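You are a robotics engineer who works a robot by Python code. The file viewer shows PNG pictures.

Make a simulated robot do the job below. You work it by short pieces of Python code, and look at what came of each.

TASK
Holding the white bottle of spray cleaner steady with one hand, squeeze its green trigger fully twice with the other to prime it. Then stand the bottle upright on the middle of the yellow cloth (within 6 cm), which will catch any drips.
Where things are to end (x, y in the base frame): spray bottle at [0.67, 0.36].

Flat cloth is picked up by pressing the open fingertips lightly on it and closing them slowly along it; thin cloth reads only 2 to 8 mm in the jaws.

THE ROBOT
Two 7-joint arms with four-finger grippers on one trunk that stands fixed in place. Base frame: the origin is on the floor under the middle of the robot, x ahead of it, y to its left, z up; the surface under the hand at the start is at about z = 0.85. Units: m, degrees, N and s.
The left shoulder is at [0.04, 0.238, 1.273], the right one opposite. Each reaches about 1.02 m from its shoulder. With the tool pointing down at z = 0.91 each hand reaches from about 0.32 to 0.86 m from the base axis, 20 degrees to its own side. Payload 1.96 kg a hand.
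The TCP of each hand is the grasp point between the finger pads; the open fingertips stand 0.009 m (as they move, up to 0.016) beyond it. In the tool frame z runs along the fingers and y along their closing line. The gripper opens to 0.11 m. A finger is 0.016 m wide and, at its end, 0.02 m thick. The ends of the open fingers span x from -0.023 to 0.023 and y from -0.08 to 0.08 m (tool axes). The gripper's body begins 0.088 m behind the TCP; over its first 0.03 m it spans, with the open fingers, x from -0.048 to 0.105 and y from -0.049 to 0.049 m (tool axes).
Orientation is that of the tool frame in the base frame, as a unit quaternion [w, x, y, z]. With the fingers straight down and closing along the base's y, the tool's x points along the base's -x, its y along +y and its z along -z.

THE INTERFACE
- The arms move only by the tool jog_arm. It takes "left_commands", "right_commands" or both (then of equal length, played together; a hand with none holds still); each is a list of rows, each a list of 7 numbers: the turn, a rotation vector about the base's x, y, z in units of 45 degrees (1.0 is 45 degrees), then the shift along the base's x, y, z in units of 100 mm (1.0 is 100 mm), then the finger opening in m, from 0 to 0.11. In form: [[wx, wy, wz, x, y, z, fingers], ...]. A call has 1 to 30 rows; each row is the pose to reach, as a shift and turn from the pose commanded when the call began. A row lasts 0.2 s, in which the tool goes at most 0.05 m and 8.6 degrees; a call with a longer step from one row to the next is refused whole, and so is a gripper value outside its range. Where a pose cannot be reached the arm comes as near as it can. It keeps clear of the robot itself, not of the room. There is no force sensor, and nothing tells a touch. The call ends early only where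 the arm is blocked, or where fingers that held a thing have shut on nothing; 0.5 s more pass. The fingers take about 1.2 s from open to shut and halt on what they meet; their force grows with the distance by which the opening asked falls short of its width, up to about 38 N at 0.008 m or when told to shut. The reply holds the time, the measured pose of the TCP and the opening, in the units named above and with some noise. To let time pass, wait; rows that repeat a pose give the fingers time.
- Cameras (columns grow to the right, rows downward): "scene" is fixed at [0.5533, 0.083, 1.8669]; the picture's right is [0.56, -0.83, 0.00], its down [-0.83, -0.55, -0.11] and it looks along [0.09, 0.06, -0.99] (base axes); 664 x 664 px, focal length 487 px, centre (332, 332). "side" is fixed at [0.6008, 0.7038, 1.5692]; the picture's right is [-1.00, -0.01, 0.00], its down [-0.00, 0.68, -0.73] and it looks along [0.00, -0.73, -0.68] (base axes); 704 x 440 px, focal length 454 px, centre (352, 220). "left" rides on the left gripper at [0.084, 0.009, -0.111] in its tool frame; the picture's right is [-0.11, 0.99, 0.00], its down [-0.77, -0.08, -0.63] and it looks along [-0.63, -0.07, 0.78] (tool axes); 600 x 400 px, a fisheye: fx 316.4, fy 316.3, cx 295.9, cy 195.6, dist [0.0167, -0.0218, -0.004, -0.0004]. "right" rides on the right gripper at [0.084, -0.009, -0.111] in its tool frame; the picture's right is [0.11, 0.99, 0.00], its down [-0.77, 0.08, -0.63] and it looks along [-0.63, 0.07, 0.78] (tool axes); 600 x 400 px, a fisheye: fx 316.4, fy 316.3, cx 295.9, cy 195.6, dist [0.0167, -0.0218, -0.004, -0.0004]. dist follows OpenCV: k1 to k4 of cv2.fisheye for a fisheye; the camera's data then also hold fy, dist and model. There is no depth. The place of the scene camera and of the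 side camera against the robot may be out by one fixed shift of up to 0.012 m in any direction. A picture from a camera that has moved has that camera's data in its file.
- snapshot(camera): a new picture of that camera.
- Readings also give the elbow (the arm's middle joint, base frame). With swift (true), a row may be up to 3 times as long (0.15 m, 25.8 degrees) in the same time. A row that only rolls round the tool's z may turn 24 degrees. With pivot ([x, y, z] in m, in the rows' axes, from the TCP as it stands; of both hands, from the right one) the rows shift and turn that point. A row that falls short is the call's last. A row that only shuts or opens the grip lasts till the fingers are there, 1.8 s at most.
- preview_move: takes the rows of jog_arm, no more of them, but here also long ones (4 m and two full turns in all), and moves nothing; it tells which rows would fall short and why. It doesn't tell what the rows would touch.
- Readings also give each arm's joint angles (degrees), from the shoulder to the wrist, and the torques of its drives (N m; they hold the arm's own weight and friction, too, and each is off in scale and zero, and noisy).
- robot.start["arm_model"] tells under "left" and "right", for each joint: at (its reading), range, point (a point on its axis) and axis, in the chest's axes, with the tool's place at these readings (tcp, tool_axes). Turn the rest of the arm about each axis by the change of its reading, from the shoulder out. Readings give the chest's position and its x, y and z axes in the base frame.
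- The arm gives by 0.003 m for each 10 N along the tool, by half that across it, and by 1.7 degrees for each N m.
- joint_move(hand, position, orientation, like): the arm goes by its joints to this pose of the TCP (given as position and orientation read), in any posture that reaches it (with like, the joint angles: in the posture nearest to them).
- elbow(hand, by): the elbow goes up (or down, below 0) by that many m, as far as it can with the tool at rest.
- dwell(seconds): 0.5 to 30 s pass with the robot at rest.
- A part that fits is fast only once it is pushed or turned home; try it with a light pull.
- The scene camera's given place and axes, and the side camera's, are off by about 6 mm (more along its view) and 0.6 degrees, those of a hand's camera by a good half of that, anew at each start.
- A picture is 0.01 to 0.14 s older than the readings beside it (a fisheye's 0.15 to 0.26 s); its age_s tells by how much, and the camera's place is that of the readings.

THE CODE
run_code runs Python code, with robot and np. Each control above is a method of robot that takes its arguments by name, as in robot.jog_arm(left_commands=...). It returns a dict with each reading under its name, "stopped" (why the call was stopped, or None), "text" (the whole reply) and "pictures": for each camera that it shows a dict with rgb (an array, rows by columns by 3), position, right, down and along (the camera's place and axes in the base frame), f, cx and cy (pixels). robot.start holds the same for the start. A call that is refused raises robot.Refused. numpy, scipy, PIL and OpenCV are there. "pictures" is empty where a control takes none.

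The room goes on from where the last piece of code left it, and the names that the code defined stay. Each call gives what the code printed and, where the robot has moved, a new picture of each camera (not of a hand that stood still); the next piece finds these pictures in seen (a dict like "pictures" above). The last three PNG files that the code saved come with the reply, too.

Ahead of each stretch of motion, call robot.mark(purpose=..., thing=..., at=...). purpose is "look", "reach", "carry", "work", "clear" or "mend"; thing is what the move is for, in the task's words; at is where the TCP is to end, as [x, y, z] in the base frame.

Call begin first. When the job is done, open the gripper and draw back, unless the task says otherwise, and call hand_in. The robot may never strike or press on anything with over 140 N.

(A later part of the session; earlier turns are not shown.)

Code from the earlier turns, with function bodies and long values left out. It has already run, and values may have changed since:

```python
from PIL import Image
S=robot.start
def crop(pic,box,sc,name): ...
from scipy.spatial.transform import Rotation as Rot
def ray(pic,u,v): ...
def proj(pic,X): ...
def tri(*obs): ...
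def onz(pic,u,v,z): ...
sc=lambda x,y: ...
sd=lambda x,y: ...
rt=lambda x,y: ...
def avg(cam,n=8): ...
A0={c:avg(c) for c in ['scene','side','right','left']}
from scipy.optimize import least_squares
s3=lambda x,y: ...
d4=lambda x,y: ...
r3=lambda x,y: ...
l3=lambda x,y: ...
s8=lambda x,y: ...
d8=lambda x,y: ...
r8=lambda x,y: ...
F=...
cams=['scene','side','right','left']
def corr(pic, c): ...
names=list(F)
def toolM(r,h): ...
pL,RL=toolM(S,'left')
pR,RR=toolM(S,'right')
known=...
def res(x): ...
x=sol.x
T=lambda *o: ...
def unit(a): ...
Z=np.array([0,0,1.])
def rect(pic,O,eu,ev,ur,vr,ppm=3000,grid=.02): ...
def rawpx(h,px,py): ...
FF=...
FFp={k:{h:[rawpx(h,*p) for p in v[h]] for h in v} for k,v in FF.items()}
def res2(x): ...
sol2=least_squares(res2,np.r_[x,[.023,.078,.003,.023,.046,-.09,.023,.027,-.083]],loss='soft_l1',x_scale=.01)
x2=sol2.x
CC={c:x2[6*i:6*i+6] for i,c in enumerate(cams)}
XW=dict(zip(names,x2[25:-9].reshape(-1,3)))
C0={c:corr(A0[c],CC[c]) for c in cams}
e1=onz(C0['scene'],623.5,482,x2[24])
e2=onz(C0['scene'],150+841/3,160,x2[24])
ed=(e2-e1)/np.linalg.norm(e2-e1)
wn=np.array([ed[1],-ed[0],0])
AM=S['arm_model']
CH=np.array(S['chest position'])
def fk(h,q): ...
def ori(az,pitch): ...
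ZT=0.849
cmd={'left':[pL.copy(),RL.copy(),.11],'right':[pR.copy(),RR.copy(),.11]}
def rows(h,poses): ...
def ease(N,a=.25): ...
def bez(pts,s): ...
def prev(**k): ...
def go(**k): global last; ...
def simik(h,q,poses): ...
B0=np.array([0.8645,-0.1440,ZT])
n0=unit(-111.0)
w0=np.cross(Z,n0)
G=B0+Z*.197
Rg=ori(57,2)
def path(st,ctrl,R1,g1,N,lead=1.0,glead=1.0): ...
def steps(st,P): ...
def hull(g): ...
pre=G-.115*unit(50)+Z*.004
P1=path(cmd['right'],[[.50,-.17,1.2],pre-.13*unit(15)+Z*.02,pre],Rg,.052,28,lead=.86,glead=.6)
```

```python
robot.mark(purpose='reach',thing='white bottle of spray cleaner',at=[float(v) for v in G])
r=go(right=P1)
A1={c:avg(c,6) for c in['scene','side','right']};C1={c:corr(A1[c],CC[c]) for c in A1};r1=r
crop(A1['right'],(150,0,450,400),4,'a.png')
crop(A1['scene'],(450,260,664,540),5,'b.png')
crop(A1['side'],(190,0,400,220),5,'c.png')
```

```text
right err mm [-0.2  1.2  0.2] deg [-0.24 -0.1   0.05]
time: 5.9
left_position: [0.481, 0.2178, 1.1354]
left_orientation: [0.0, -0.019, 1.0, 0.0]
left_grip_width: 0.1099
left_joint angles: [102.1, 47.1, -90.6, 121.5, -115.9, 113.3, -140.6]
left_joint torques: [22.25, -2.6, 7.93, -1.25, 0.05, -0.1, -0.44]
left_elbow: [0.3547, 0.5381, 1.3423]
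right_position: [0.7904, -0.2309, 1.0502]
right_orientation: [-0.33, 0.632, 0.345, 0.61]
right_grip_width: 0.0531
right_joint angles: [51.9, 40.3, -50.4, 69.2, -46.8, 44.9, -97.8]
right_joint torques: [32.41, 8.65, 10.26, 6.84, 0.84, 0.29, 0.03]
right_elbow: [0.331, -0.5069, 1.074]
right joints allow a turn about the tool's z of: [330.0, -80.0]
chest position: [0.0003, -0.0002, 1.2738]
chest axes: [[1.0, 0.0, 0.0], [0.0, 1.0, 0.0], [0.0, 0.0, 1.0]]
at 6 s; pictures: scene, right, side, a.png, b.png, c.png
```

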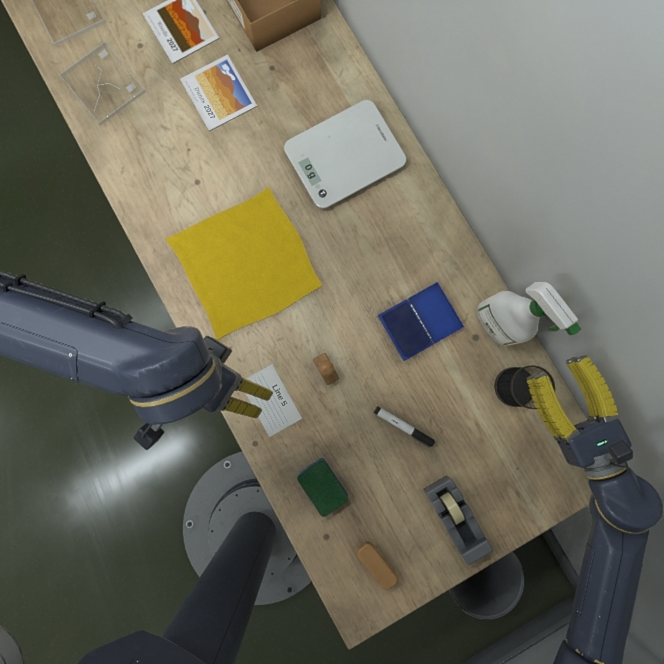

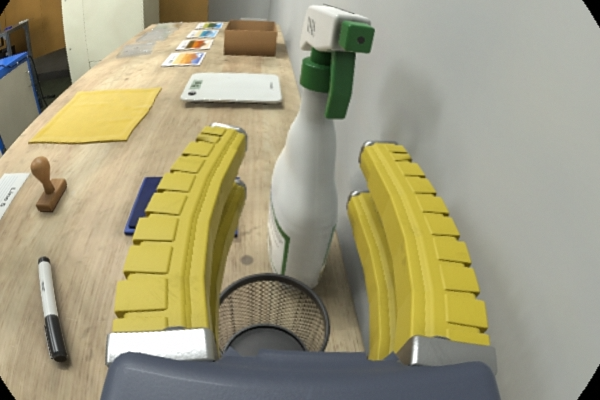

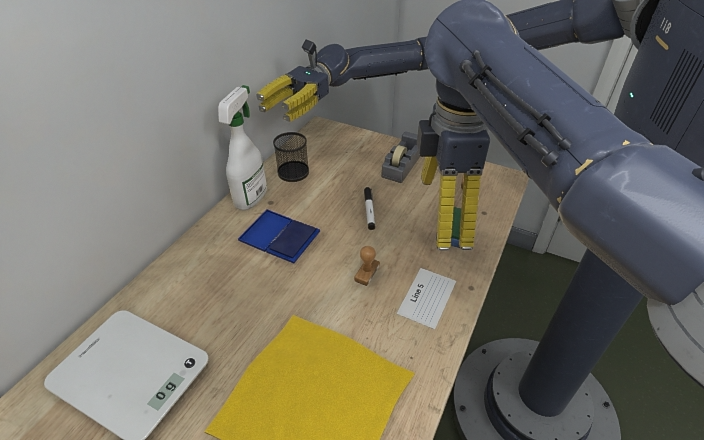

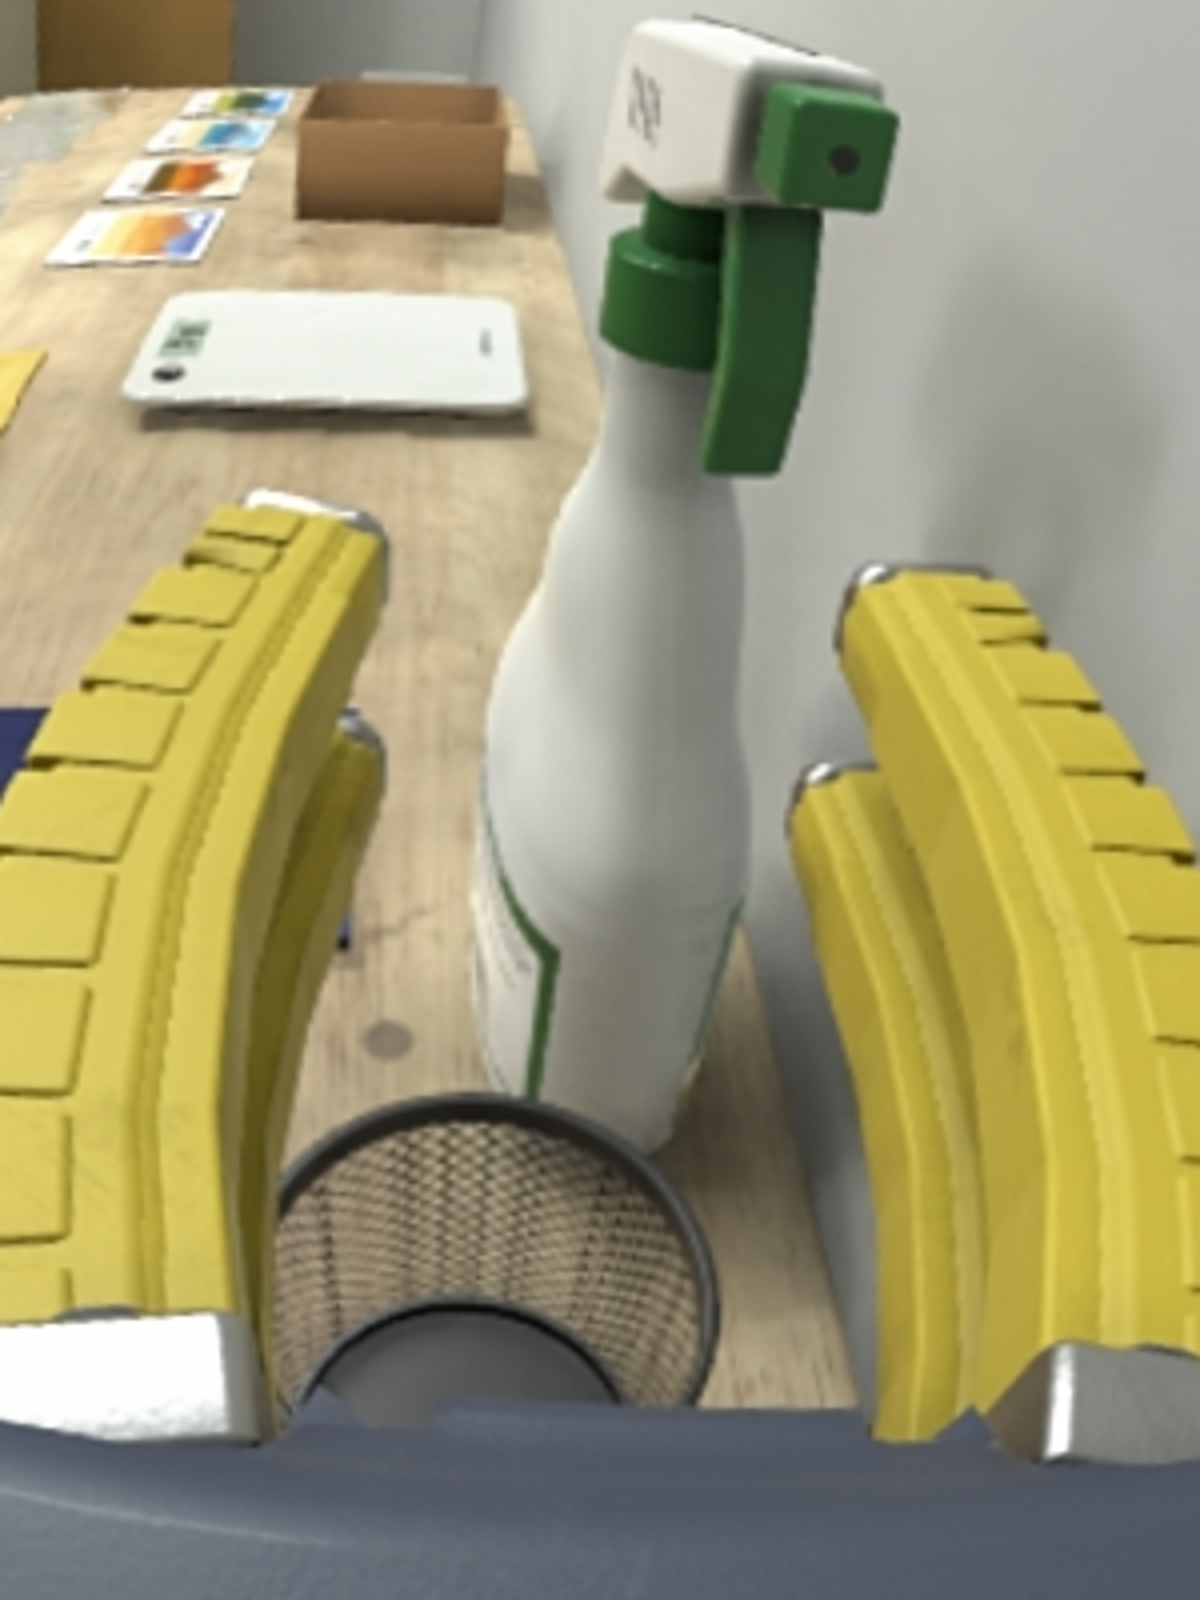

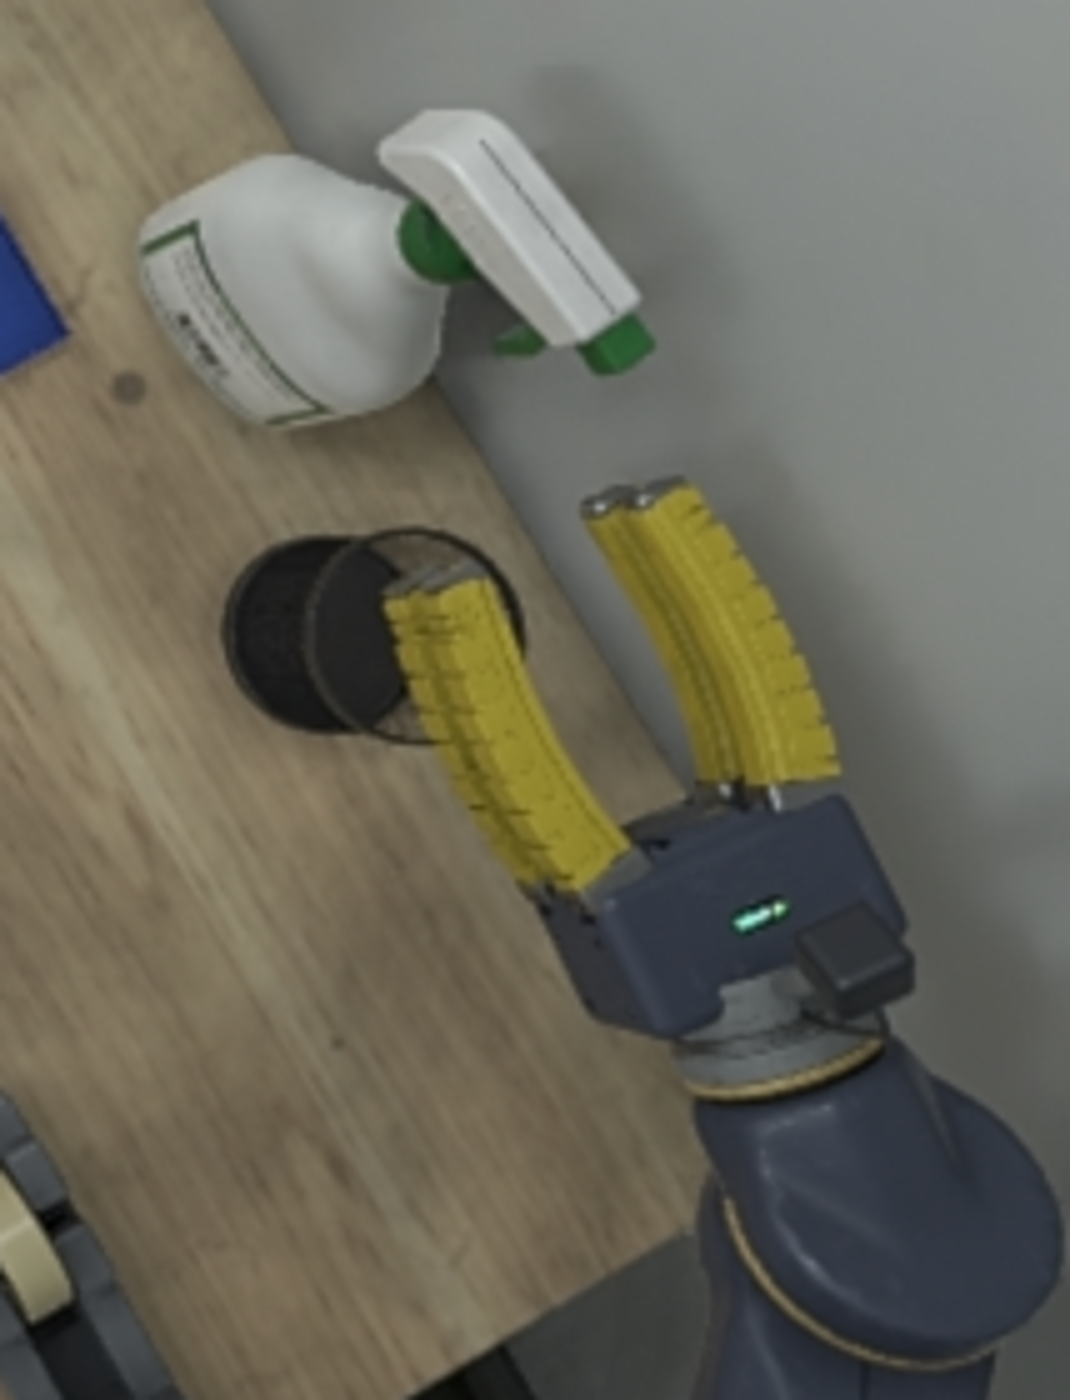

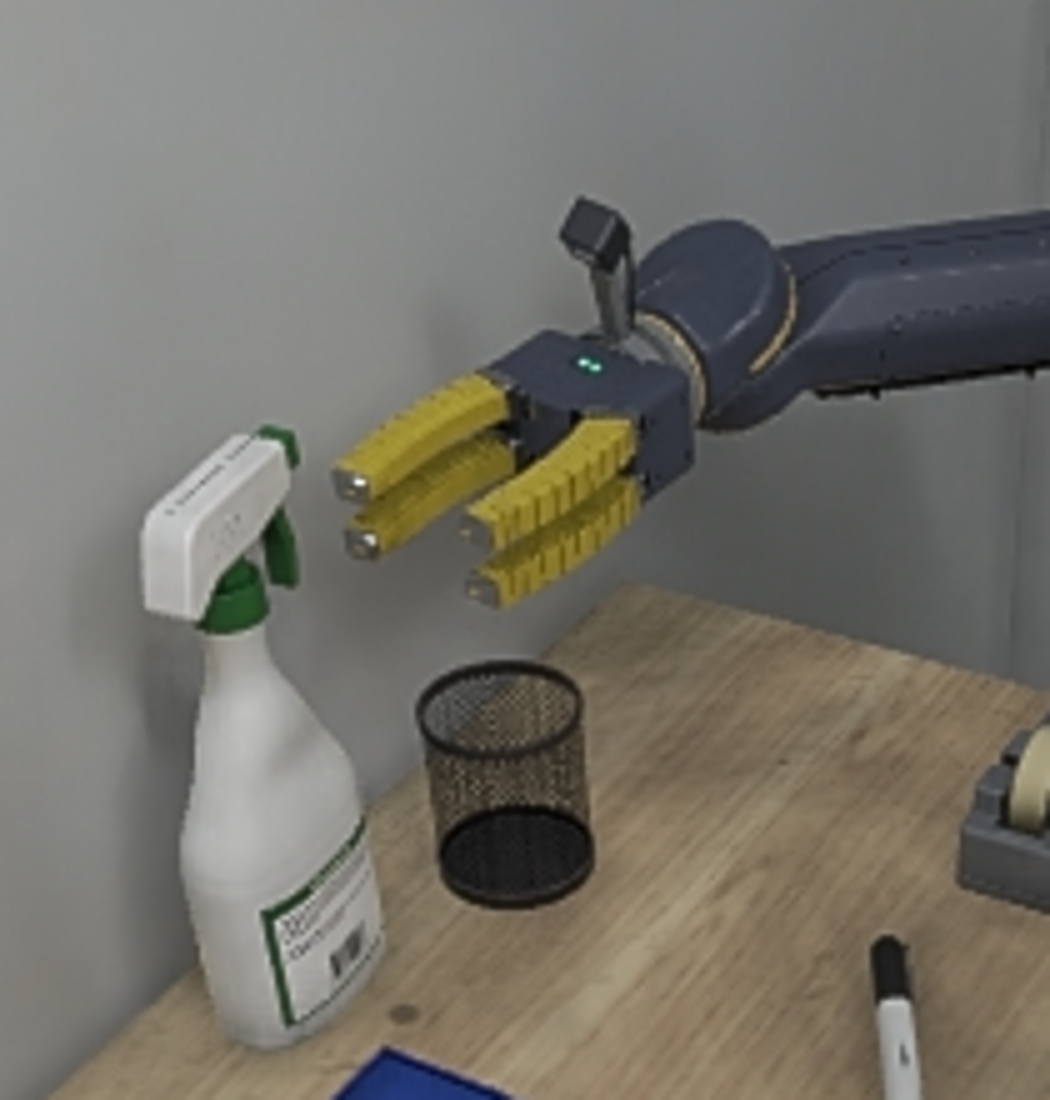

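```python
q4=lambda x,y:('right1',150+x/4-.5,y/4-.5)
s5=lambda x,y:('scene',450+x/5-.5,260+y/5-.5)
d5=lambda x,y:('side',190+x/5-.5,y/5-.5)
F2={k:(list(v[0]),v[1]) for k,v in F.items()}
F2['knot1'][0].append(q4(387,1040));F2['T'][0].append(q4(168,373));F2['labTR'][0].append(q4(560,953))
F2['cl4'][0].append(('right1',161,87.5));F2['cl1'][0].append(('right1',125,140.5));F2['cl2'][0].append(('right1',28,142));F2['ball'][0].append(('right1',40,166))
F2['pad3'][0].append(q4(349,948))
F2['lb']=([s8(690,225),d8(188,222),q4(693,16)],None)
F2['lf']=([s8(905,502),d8(333,97),q4(821,54)],None)
F2['tip']=([s8(712,556),d8(377,337),r8(200,708),q4(741,474)],None)
F2['nzn']=([s8(903,597),d8(392,90),q4(790,100)],None)
F2['nzf']=([s8(968,550),d8(345,80),q4(898,112)],None)
F2['tail']=([s8(527,245),d8(222,388),q4(604,197)],None)
names2=list(F2);V={**A0,'right1':A1['right']};ci=lambda c:cams.index(c.rstrip('0123456789'))
p1,R1=toolM(r1,'right')
tips=[(+1,+1,[s5(662,486),d5(352,483)]),(-1,+1,[s5(608,497),d5(363,541)]),(+1,-1,[s5(455,575),d5(472,532)]),(-1,-1,[s5(412,582),d5(483,590)])]
print('y axis',R1[:,1])
def res3(x):
    C={c:corr(V[c],x[6*ci(c):6*ci(c)+6]) for c in V};zt=x[24];X=x[25:-11].reshape(-1,3);r=[]
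    for n,Xi in zip(names2,X):
        for c,u,v in F2[n][0]: r+=list((proj(C[c],Xi)[0]-[u,v])/(.8 if c=='right1' else .5))
        if F2[n][1] is not None: r.append((Xi[2]-zt-F2[n][1])/.001)
    for (c,u,v),Xi in known: r+=list((proj(C[c],Xi)[0]-[u,v])/2)
    for sx,sy,ob in tips:
        for c,u,v in ob: r+=list((proj(C[c],p1+R1@[.015*sx,x[-11]*sy,x[-10]])[0]-[u,v])/.6)
    for i,c in enumerate(cams):
        s=(.008,.6) if i<2 else (.004,.35)
        r+=list(x[6*i:6*i+3]/s[0])+list(x[6*i+3:6*i+6]/np.radians(s[1]))
    Q=x[-9:].reshape(3,3)
    for k,q in zip(FF,Q):
        for h in('right','left'):
            p,R=(pR,RR) if h=='right' else (pL,RL)
            for s,uv in zip((-1,1),FFp[k][h]): r+=list((proj(C[h],p+R@(q*[1,s,1]))[0]-uv)/1.5)
        r.append((q[0]-.023)/.002)
    r.append((Q[0,1]-.079)/.002); r.append((Q[0,2]-.004)/.002)
    return np.array(r)
X0=np.array([tri(*[(corr(V[c],CC[cams[ci(c)]]),u,v) for c,u,v in F2[n][0]])[0] for n in names2])
sol3=least_squares(res3,np.r_[x2[:25],X0.ravel(),.035,.013,x2[-9:]],loss='soft_l1',x_scale=.01);x3=sol3.x
CC={c:x3[6*i:6*i+6] for i,c in enumerate(cams)}
for c in cams: print(c,CC[c][:3].round(4),np.degrees(CC[c][3:]).round(2))
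print('table',x3[24],np.sqrt(np.mean(sol3.fun**2)),abs(sol3.fun).max(),x3[-11:].round(4))
XW=dict(zip(names2,x3[25:-11].reshape(-1,3)))
for k in['labTL','labTR','lb','lf','tip','nzn','nzf','tail']:
    d=XW[k]-B0;print(k,np.round([d@n0,d@w0,d[2]],4))
print('cloth',np.mean([XW['cl%d'%i] for i in(1,2,3,4)],0),'corner',(XW['corner']-e1)@wn)
C0={c:corr(A0[c],CC[c]) for c in cams};C1={c:corr(A1[c],CC[c]) for c in A1}
Image.fromarray(rect(C1['scene'],p1+Z*.015,R1[:,1],unit(57),(-.1,.12),(-.32,.18),ppm=2400,grid=.02)).save('a.png')
d=B0-C1['right']['position'];d[2]=0;d/=np.linalg.norm(d)
Image.fromarray(np.hstack([rect(C1['right'],B0,np.cross(d,Z),Z,(-.05,.05),(.05,.28),ppm=5000,grid=.01),rect(C0['right'],B0,n0,Z,(-.07,.07),(.05,.28),ppm=5000,grid=.01)])).save('b.png')
Image.fromarray(rect(C1['right'],p1+R1@[.023,0,0],R1[:,1],R1[:,2],(-.07,.07),(-.11,.03),ppm=5000,grid=.01)).save('c.png')
```

```text
y axis [ 0.83914237 -0.54389869  0.00378208]
scene [ 0.0046 -0.0051  0.0099] [-0.51  0.67 -0.19]
side [-0.0081  0.0089  0.0071] [ 0.32 -0.03 -0.11]
right [-0.0028  0.0014 -0.0099] [ 0.19 -0.24 -0.12]
left [-0.0017  0.0016  0.0031] [ 0.16  0.01 -0.11]
table 0.8519614859866076 0.880784937458396 5.835037417149692 [ 0.0372  0.0109  0.022   0.0798  0.0024  0.0236  0.047  -0.0938  0.0239
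  0.0269 -0.0861]
labTL [-0.0452 -0.022   0.0851]
labTR [ 0.043  -0.0236  0.0857]
lb [-0.0268 -0.0027  0.2676]
lf [ 0.0396 -0.0032  0.2713]
tip [ 0.0403 -0.0042  0.2   ]
nzn [ 0.0548 -0.0124  0.2663]
nzf [0.0549 0.0033 0.2668]
tail [-0.038  -0.0122  0.2263]
cloth [0.67083276 0.367407   0.85423837] corner -0.00170394979708994
at 6 s; pictures: a.png, b.png, c.png
```

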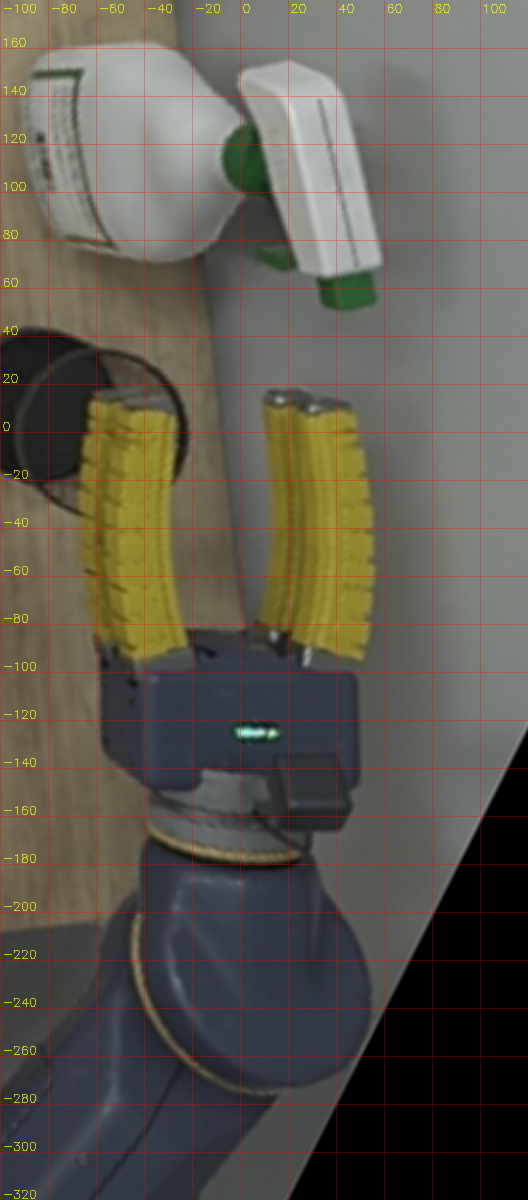

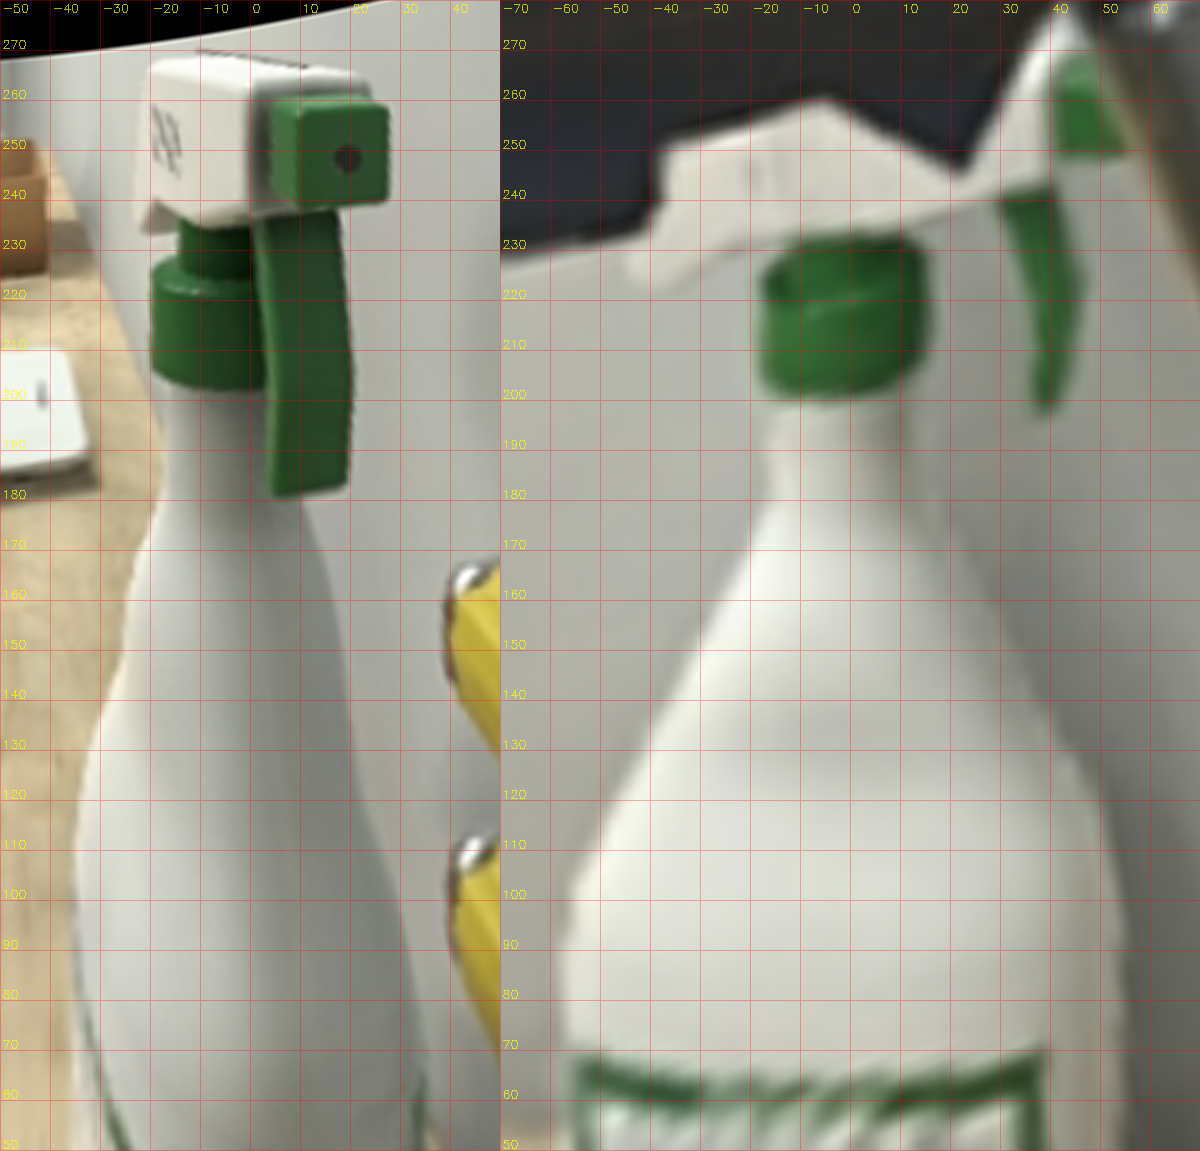

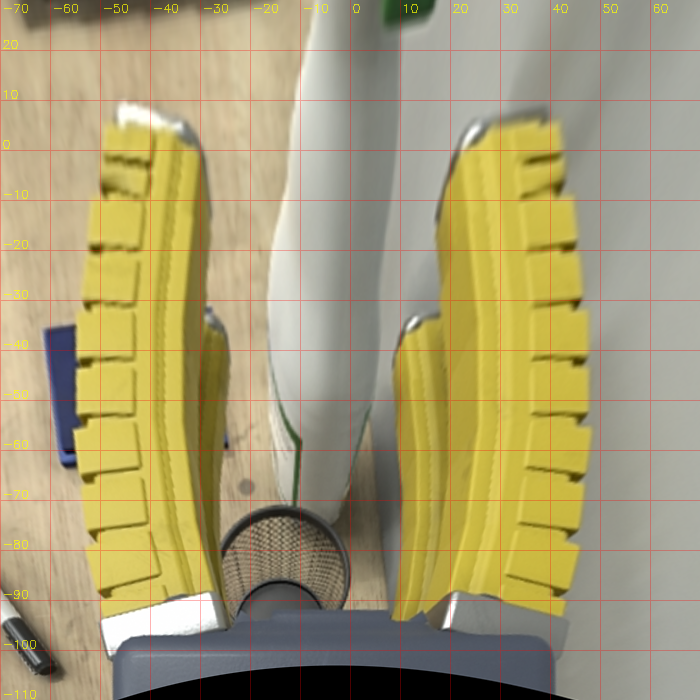

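```python
def rel(pic,p,R): return (R.T@(pic['position']-p)).round(4),(R.T@pic['along']).round(4),(R.T@pic['right']).round(4)
print(rel(A0['right'],pR,RR));print(rel(A1['right'],p1,R1));print(rel(C1['right'],p1,R1))
for i in range(3):
    s=robot.snapshot(camera='right');print([ (k,s[k]) for k in s if k.startswith('right_pos') or k.startswith('right_ori') or k=='time'],s['pictures']['right']['position'],s['pictures']['right']['along'])
print(sol3.fun[-29:].round(1))
Image.fromarray(np.hstack([rect(A1['right'],p1+R1@[.023,0,0],R1[:,1],R1[:,2],(-.07,.07),(-.11,.03),ppm=5000,grid=.01),rect(C0['right'],pR+RR@[.023,0,0],RR[:,1],RR[:,2],(-.09,.09),(-.11,.03),ppm=5000,grid=.01)])).save('c.png')
```

```text
(array([ 0.0843, -0.0078, -0.1096]), array([-0.6268,  0.0682,  0.7762]), array([ 1.075e-01,  9.942e-01, -4.000e-04]))
(array([ 0.0829, -0.0111, -0.1111]), array([-0.6269,  0.0673,  0.7761]), array([1.076e-01, 9.942e-01, 8.000e-04]))
(array([ 0.0878, -0.0145, -0.1196]), array([-0.6248,  0.0628,  0.7782]), array([0.1066, 0.9943, 0.0054]))
[] [ 0.7221 -0.3152  1.1372] [ 0.4676  0.5932 -0.6553]
[] [ 0.7221 -0.3152  1.1372] [ 0.4676  0.5932 -0.6553]
[] [ 0.7221 -0.3152  1.1372] [ 0.4676  0.5932 -0.6553]
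[ 0.2 -0.4 -1.1 -0.2  0.1  0.2  1.  -0.  -0.5  0.1  0.2 -0.8  1.9 -0.6
 -0.   0.  -1.7  0.3 -4.4 -0.4  0.9 -0.6  0.5  0.7 -3.8  0.2  0.5  0.4
 -0.8]
at 6 s; pictures: c.png
```

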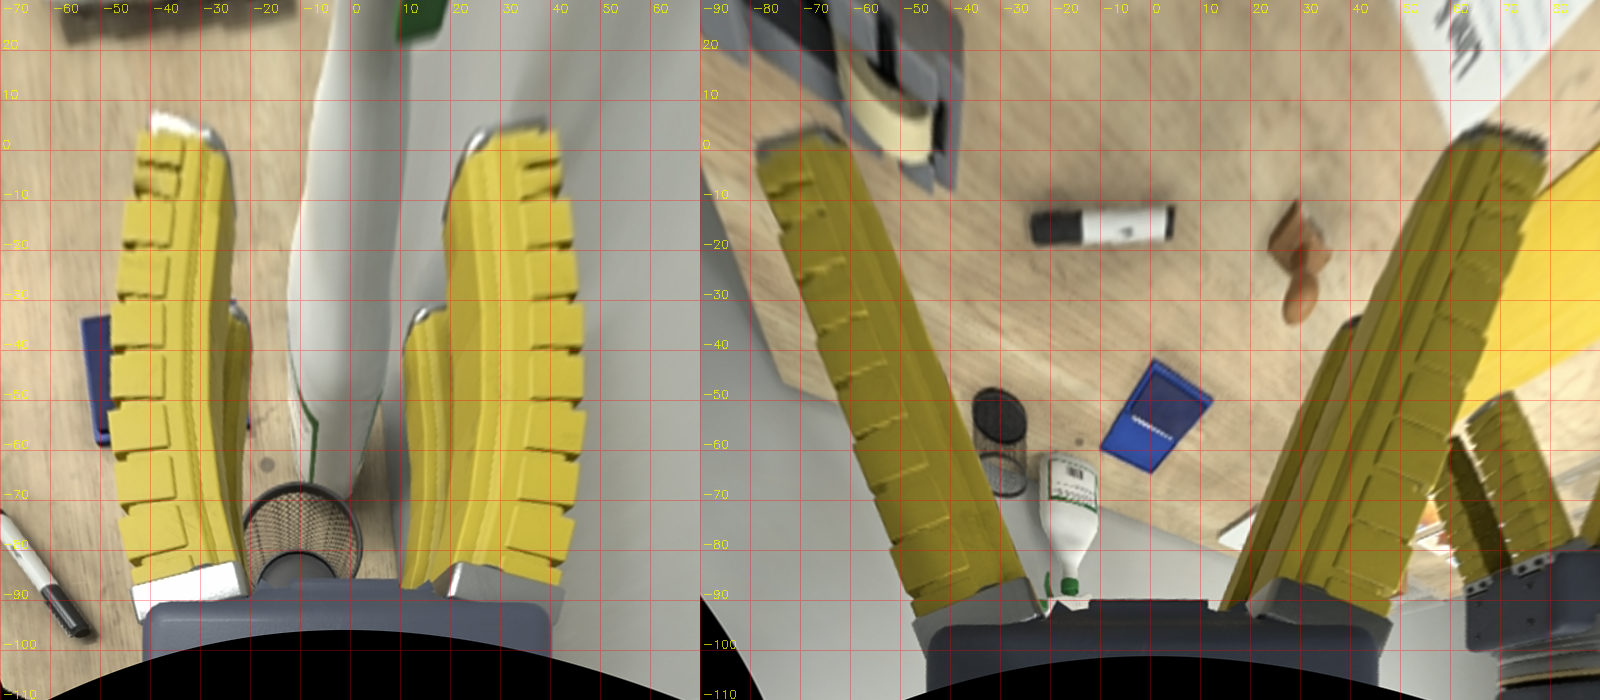

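```python
def relpose(pic,p,R): return R.T@(pic['position']-p),R.T@np.stack([pic['right'],pic['down'],pic['along']],1)
HC={'right':relpose(corr(A0['right'],x2[12:18]),pR,RR),'left':relpose(corr(A0['left'],x2[18:24]),pL,RL)}
def hand(pic,h,r):
    p,R=toolM(r,h);q=dict(pic);q['position']=p+R@HC[h][0];q['right'],q['down'],q['along']=(R@HC[h][1]).T;return q
def look(r,cs=('scene','side','right','left'),n=5):
    return {c:(hand(avg(c,n),c,r) if c in HC else corr(avg(c,n),CC[c])) for c in cs}
Rg=ori(54,2);G=B0+Z*.199+.005*unit(54)-.001*unit(-36)
st=cmd['right']
P2=path(st,[st[0]+.019*unit(-33)+.02*unit(57),G-.06*unit(57)+.002*unit(-33),G],Rg,.052,10)
for p,R,g in P2: print((R.T@(B0+.046*n0+Z*.215-p)).round(3),((e1-(p+hull(.05)@R.T))@wn).min().round(3))
robot.mark(purpose='reach',thing='white bottle of spray cleaner',at=[float(v) for v in G])
r=go(right=P2+[(G,Rg,.02)])
r2=r;C2=look(r,('scene','side','right'))
crop(C2['scene'],(450,240,664,480),5,'b.png')
crop(C2['side'],(190,20,400,220),5,'c.png')
```

```text
[0.016 0.022 0.067] 0.031
[0.016 0.018 0.062] 0.027
[0.016 0.013 0.051] 0.021
[0.016 0.01  0.039] 0.017
[0.016 0.008 0.024] 0.014
[0.016 0.008 0.008] 0.011
[ 0.015  0.009 -0.011] 0.01
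[ 0.015  0.011 -0.032] 0.008
[ 0.014  0.012 -0.045] 0.007
[ 0.014  0.013 -0.05 ] 0.007
right err mm [-0.   1.5  1. ] deg [-0.02  0.08  0.25]
time: 9.6
left_position: [0.4811, 0.2179, 1.1354]
left_orientation: [0.0, -0.019, 1.0, 0.0]
left_grip_width: 0.1099
left_joint angles: [102.1, 47.1, -90.6, 121.5, -115.9, 113.3, -140.6]
left_joint torques: [22.67, -3.52, 7.97, -1.22, 0.04, -0.08, -0.44]
left_elbow: [0.3547, 0.5381, 1.3423]
right_position: [0.8666, -0.1379, 1.049]
right_orientation: [-0.317, 0.641, 0.328, 0.618]
right_grip_width: 0.0301
right_joint angles: [59.0, 26.3, -54.1, 54.3, -47.0, 40.5, -98.8]
right_joint torques: [36.53, 5.11, 9.1, 7.23, 0.85, 0.35, -0.1]
right_elbow: [0.3977, -0.4105, 1.0788]
right joints allow a turn about the tool's z of: [330.0, -80.0]
chest position: [0.0003, -0.0001, 1.2738]
chest axes: [[1.0, 0.0, 0.0], [0.0, 1.0, 0.0], [0.0, 0.0, 1.0]]
at 10 s; pictures: scene, right, side, b.png, c.png
```

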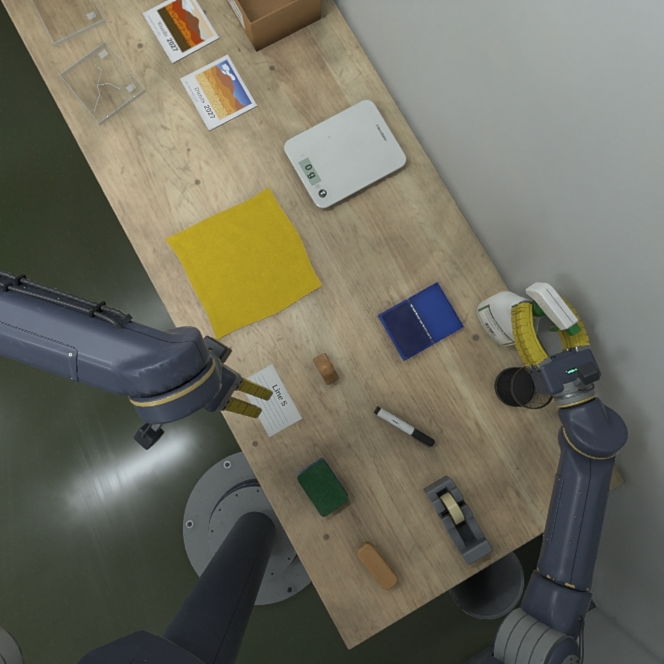

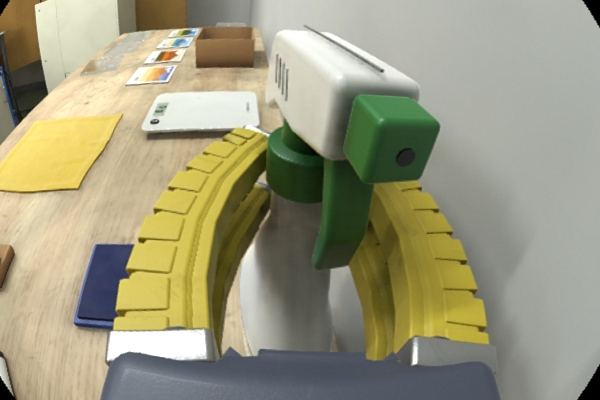

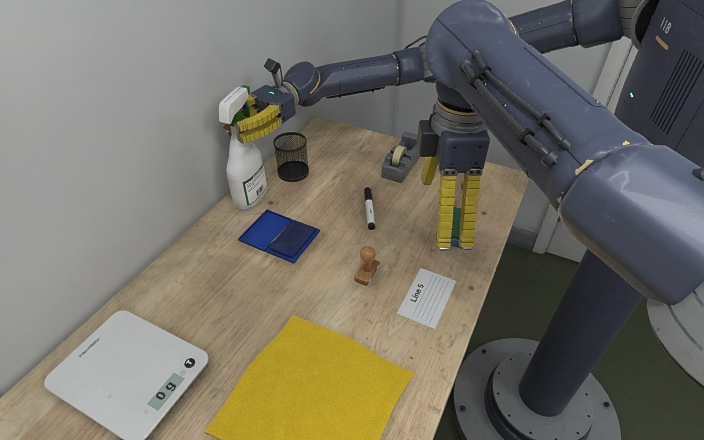

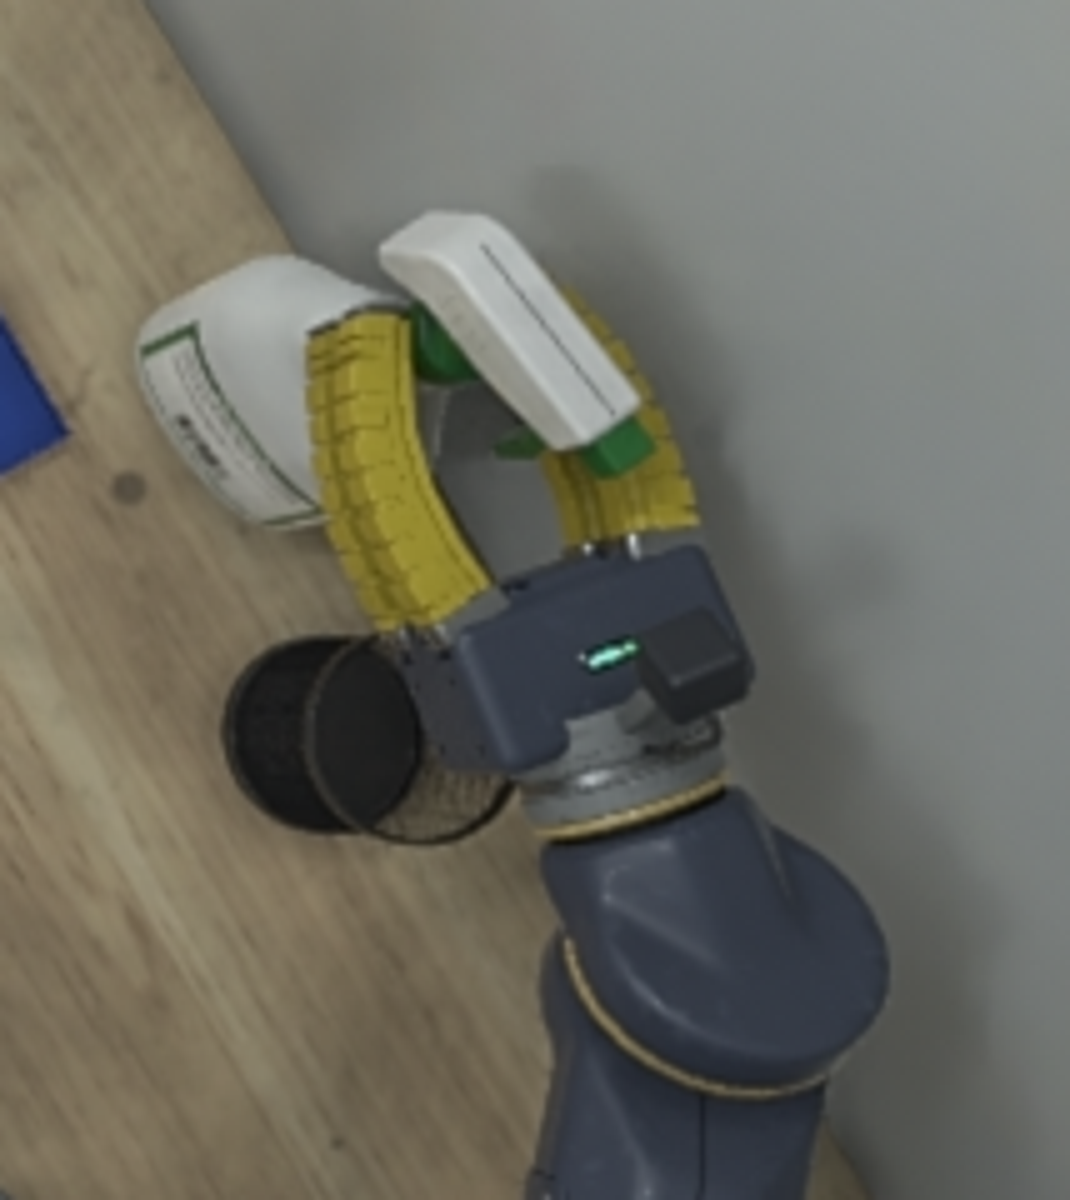

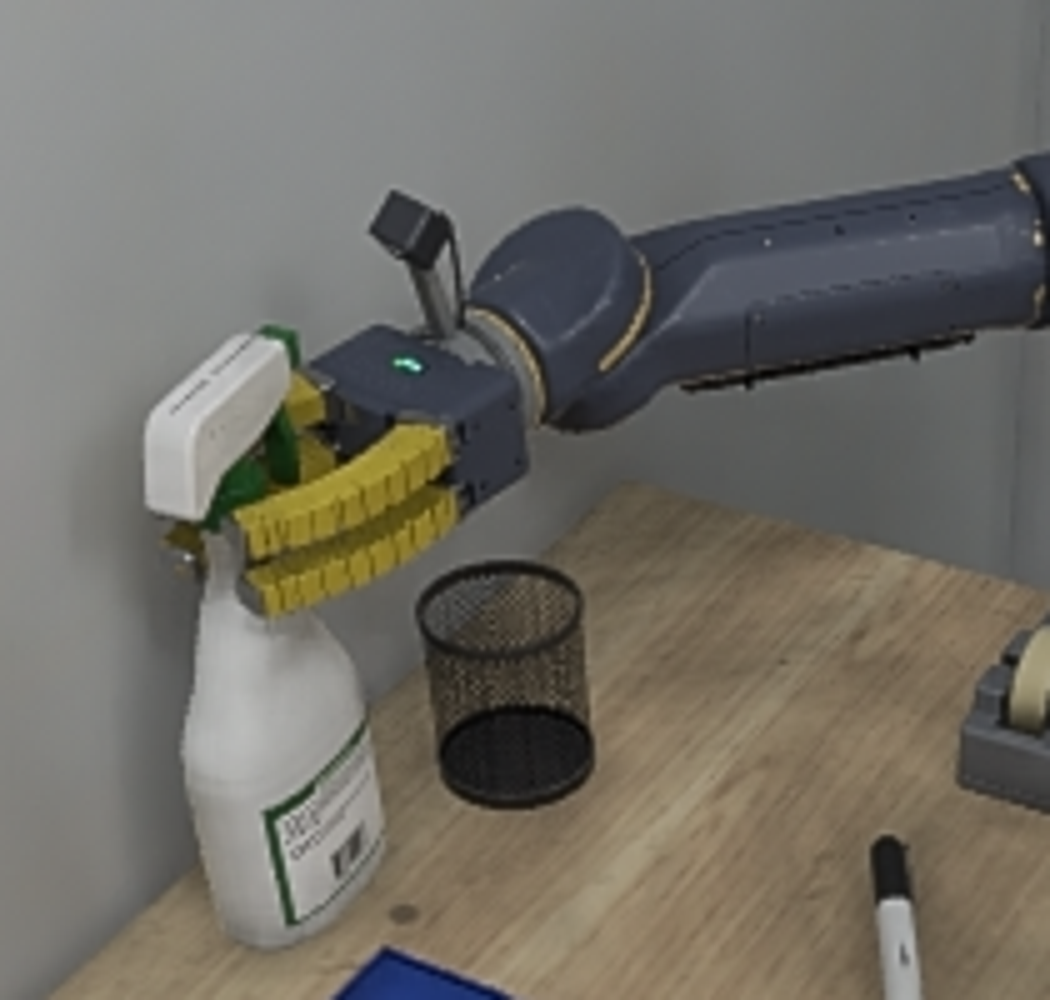

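```python
def show(h,q,P,every=3):
    o=simik(h,q,P);Q=np.array([q]+[a[0] for a in o])
    for i in list(range(every-1,len(o)-1,every))+[len(o)-1]:
        print('  ',h[0],o[i][0].round(0),'elb',o[i][1][3].round(2),'wr',o[i][1][5].round(2),round(o[i][2],1))
    print('   max step',abs(np.diff(Q,axis=0)).max(0).round(0));return o[-1][0]
for H,ra,ra2 in[((.68,.02,.07),90,15),((.70,.03,.07),85,40),((.72,.08,.07),90,55)]:
    print(H,ra,ra2)
    Hb=np.array([H[0],H[1],ZT+H[2]]);na=ra-165;na2=ra2-90
    Pr=path(cmd['right'],[G+[-.01,.005,.08],Hb+Z*.199],ori(ra,2),.02,14)
    q=show('right',r2['right_joint angles'],Pr,14)
    q=show('right',q,path(Pr[-1],[Hb+Z*.199],ori(ra2,2),.1,12),3)
    Pl=path(cmd['left'],[Hb+Z*.07-.12*unit(na)],ori(na,5),.1,22);Pl+=path(Pl[-1],[Hb+Z*.07],ori(na,5),.1,6)
    q=show('left',r2['left_joint angles'],Pl,11)
    Pl2=path(Pl[-1],[Hb+Z*.07],ori(na2,5),.1,12);q=show('left',q,Pl2,4)
    q=show('left',q,path(Pl2[-1],[[.67,.365,ZT+.07]],ori(-55,5),.1,12),4)
```

```text
(0.68, 0.02, 0.07) 90 15
   r [ 63.  28. -63.  78. -50.  56. -94.] elb [ 0.41 -0.42  1.1 ] wr [ 0.68 -0.21  1.13] 0.0
   max step [1. 0. 1. 4. 0. 4. 2.]
   r [ 61.  32. -65.  89. -51.  33. -79.] elb [ 0.39 -0.45  1.1 ] wr [ 0.63 -0.2   1.13] 0.0
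   r [ 77.  36. -94. 107. -25. -24. -65.] elb [ 0.41 -0.47  1.18] wr [ 0.54 -0.16  1.13] 0.0
   r [ 74.  29. -93. 115.   2. -69. -68.] elb [ 0.43 -0.42  1.16] wr [ 0.48 -0.09  1.13] 0.0
   r [ 69.  23. -88. 115.   9. -90. -66.] elb [ 0.43 -0.38  1.12] wr [ 0.46 -0.04  1.13] 0.0
   max step [ 8.  3. 14.  7. 14. 21. 11.]
   l [  72.   49.  -70.   96.  -86.   88. -120.] elb [0.34 0.55 1.19] wr [0.61 0.34 1.22] 0.0
   l [ 41.  42. -49.  87. -56.  51. -97.] elb [0.28 0.51 1.02] wr [0.59 0.36 1.01] 0.0
   l [ 46.  30. -55.  82. -60.  42. -90.] elb [0.34 0.44 1.01] wr [0.62 0.24 1.01] 0.0
   max step [4. 3. 3. 3. 4. 5. 3.]
   l [ 46.  30. -55.  82. -60.  42. -90.] elb [0.34 0.44 1.01] wr [0.62 0.24 1.01] 0.0
   l [ 46.  30. -55.  82. -60.  42. -90.] elb [0.34 0.44 1.01] wr [0.62 0.24 1.01] 0.0
   l [ 46.  30. -55.  82. -60.  42. -90.] elb [0.34 0.44 1.01] wr [0.62 0.24 1.01] 0.0
   max step [0. 0. 0. 0. 0. 0. 0.]
   l [ 40.  38. -49.  84. -57.  44. -95.] elb [0.29 0.49 1.01] wr [0.6  0.33 0.99] 0.0
   l [  31.   46.  -39.   79.  -51.   50. -106.] elb [0.23 0.54 1.01] wr [0.56 0.47 0.96] 0.0
   l [  27.   49.  -34.   72.  -47.   57. -114.] elb [0.2  0.56 1.02] wr [0.54 0.55 0.94] 0.0
   max step [2. 3. 3. 3. 2. 2. 3.]
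(0.7, 0.03, 0.07) 85 40
   r [ 63.  27. -64.  77. -50.  49. -91.] elb [ 0.41 -0.41  1.1 ] wr [ 0.68 -0.2   1.13] 0.0
   max step [1. 0. 1. 4. 0. 3. 2.]
   r [ 62.  29. -65.  85. -51.  35. -81.] elb [ 0.4  -0.43  1.1 ] wr [ 0.65 -0.19  1.13] 0.0
   r [ 70.  34. -82.  96. -46.   1. -61.] elb [ 0.4  -0.46  1.14] wr [ 0.59 -0.17  1.13] 0.0
   r [ 79.  33. -98. 105. -21. -32. -63.] elb [ 0.42 -0.45  1.2 ] wr [ 0.55 -0.14  1.13] 0.0
   r [ 79.  31. -99. 108. -11. -46. -64.] elb [ 0.43 -0.44  1.2 ] wr [ 0.53 -0.12  1.13] 0.0
   max step [ 5.  2.  9.  4.  9. 13.  7.]
   l [  74.   47.  -72.   91.  -86.   93. -126.] elb [0.35 0.54 1.19] wr [0.63 0.34 1.22] 0.0
   l [  47.   38.  -52.   74.  -55.   64. -106.] elb [0.32 0.49 1.04] wr [0.64 0.37 1.01] 0.0
   l [ 50.  28. -55.  73. -58.  54. -99.] elb [0.36 0.42 1.03] wr [0.66 0.25 1.01] 0.0
   max step [3. 2. 3. 4. 4. 4. 2.]
   l [ 47.  30. -55.  81. -60.  40. -89.] elb [0.34 0.44 1.02] wr [0.63 0.25 1.01] 0.0
   l [ 48.  34. -64.  91. -62.  12. -67.] elb [0.33 0.46 1.03] wr [0.58 0.22 1.01] 0.0
   l [ 58.  37. -83.  96. -48. -12. -61.] elb [0.36 0.48 1.08] wr [0.55 0.2  1.01] 0.0
   max step [ 4.  2.  8.  3.  6. 10.  6.]
   l [ 41.  42. -58.  94. -56.  11. -74.] elb [0.28 0.51 1.02] wr [0.55 0.3  0.99] 0.0
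   l [  28.   47.  -38.   84.  -49.   39. -101.] elb [0.21 0.55 1.01] wr [0.54 0.45 0.96] 0.0
   l [  27.   49.  -34.   72.  -47.   57. -114.] elb [0.2  0.56 1.02] wr [0.54 0.55 0.94] 0.0
   max step [ 7.  2. 10.  4.  4.  9.  8.]
(0.72, 0.08, 0.07) 90 55
   r [ 66.  18. -64.  65. -51.  59. -97.] elb [ 0.44 -0.35  1.11] wr [ 0.72 -0.15  1.13] 0.0
   max step [2. 2. 1. 2. 0. 4. 1.]
   r [ 64.  20. -64.  71. -51.  48. -90.] elb [ 0.43 -0.36  1.1 ] wr [ 0.7  -0.15  1.13] 0.0
   r [ 64.  24. -69.  83. -53.  25. -74.] elb [ 0.42 -0.39  1.1 ] wr [ 0.65 -0.14  1.13] 0.0
   r [ 73.  27. -87.  92. -44.  -5. -59.] elb [ 0.43 -0.41  1.16] wr [ 0.61 -0.12  1.13] 0.0
   r [ 78.  27. -95.  95. -33. -18. -58.] elb [ 0.44 -0.41  1.19] wr [ 0.59 -0.11  1.13] 0.0
   max step [ 4.  1.  7.  4.  6. 10.  6.]
   l [  73.   50.  -72.   91.  -85.   91. -126.] elb [0.34 0.56 1.19] wr [0.63 0.37 1.22] 0.0
   l [  46.   42.  -51.   74.  -52.   62. -107.] elb [0.3  0.52 1.05] wr [0.63 0.42 1.01] 0.0
   l [  50.   32.  -55.   72.  -55.   53. -101.] elb [0.35 0.45 1.04] wr [0.66 0.3  1.01] 0.0
   max step [3. 2. 3. 4. 4. 4. 2.]
   l [ 46.  35. -55.  82. -55.  32. -87.] elb [0.33 0.47 1.02] wr [0.62 0.28 1.01] 0.0
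   l [ 54.  40. -76.  95. -45.  -9. -68.] elb [0.34 0.5  1.07] wr [0.56 0.24 1.01] 0.0
   l [ 57.  39. -83. 100. -27. -31. -71.] elb [0.35 0.49 1.08] wr [0.53 0.21 1.01] 0.0
   max step [ 4.  2.  7.  4.  8. 11.  7.]
   l [ 45.  46. -67.  97. -48.  -8. -69.] elb [0.28 0.54 1.05] wr [0.53 0.31 0.99] 0.0
   l [ 27.  47. -37.  85. -47.  34. -99.] elb [0.21 0.55 1.01] wr [0.54 0.46 0.96] 0.0
   l [  27.   49.  -34.   72.  -47.   56. -114.] elb [0.2  0.56 1.02] wr [0.54 0.55 0.94] 0.0
   max step [ 8.  3. 12.  5.  8. 12.  9.]
at 10 s; pictures: none, as the robot has not moved
```

```python
GH=np.array([.68,.025,ZT+.08+.199]);RH=ori(92,2)
P3=path(cmd['right'],[G+[-.003,.005,.07],G+[-.07,.085,.08],GH],RH,.02,16)
print(steps(cmd['right'],P3))
t=robot.preview_move(right_commands=rows('right',P3+path(P3[-1],[GH+[.005,-.02,0]],ori(17,2),.02,14)))['text'];print(t)
if 'every row is in reach' in t:
    robot.mark(purpose='carry',thing='white bottle of spray cleaner',at=[float(v) for v in GH])
    r=go(right=P3);r3_=r;C3=look(r)
    crop(C3['scene'],(330,280,530,480),5,'b.png')
    crop(C3['side'],(210,50,410,280),5,'c.png')
    crop(C3['left'],(0,100,400,400),3,'a.png')
```

```text
(np.float64(0.03056606324339148), np.float64(3.1666666666666736))
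every row is in reach
right err mm [ 0.3 -0.9 -0.6] deg [-0.01  0.09  0.  ]
time: 13.1
left_position: [0.4812, 0.2179, 1.1353]
left_orientation: [-0.001, -0.019, 1.0, 0.0]
left_grip_width: 0.1099
left_joint angles: [102.1, 47.2, -90.6, 121.5, -115.9, 113.3, -140.6]
left_joint torques: [22.81, -3.32, 7.98, -1.04, 0.03, -0.07, -0.42]
left_elbow: [0.3547, 0.5381, 1.3423]
right_position: [0.6803, 0.0241, 1.1274]
right_orientation: [-0.5, 0.5, 0.517, 0.482]
right_grip_width: 0.0301
right_joint angles: [63.6, 26.5, -62.6, 75.9, -51.3, 59.5, -94.5]
right_joint torques: [40.68, 1.18, 14.64, 7.05, 2.29, 0.49, 0.01]
right_elbow: [0.4141, -0.4113, 1.1038]
right joints allow a turn about the tool's z of: [330.0, -80.0]
chest position: [0.0005, -0.0002, 1.2738]
chest axes: [[1.0, 0.0, -0.0002], [0.0, 1.0, 0.0], [0.0002, 0.0, 1.0]]
at 13 s; pictures: scene, right, side, b.png, c.png, a.png
```

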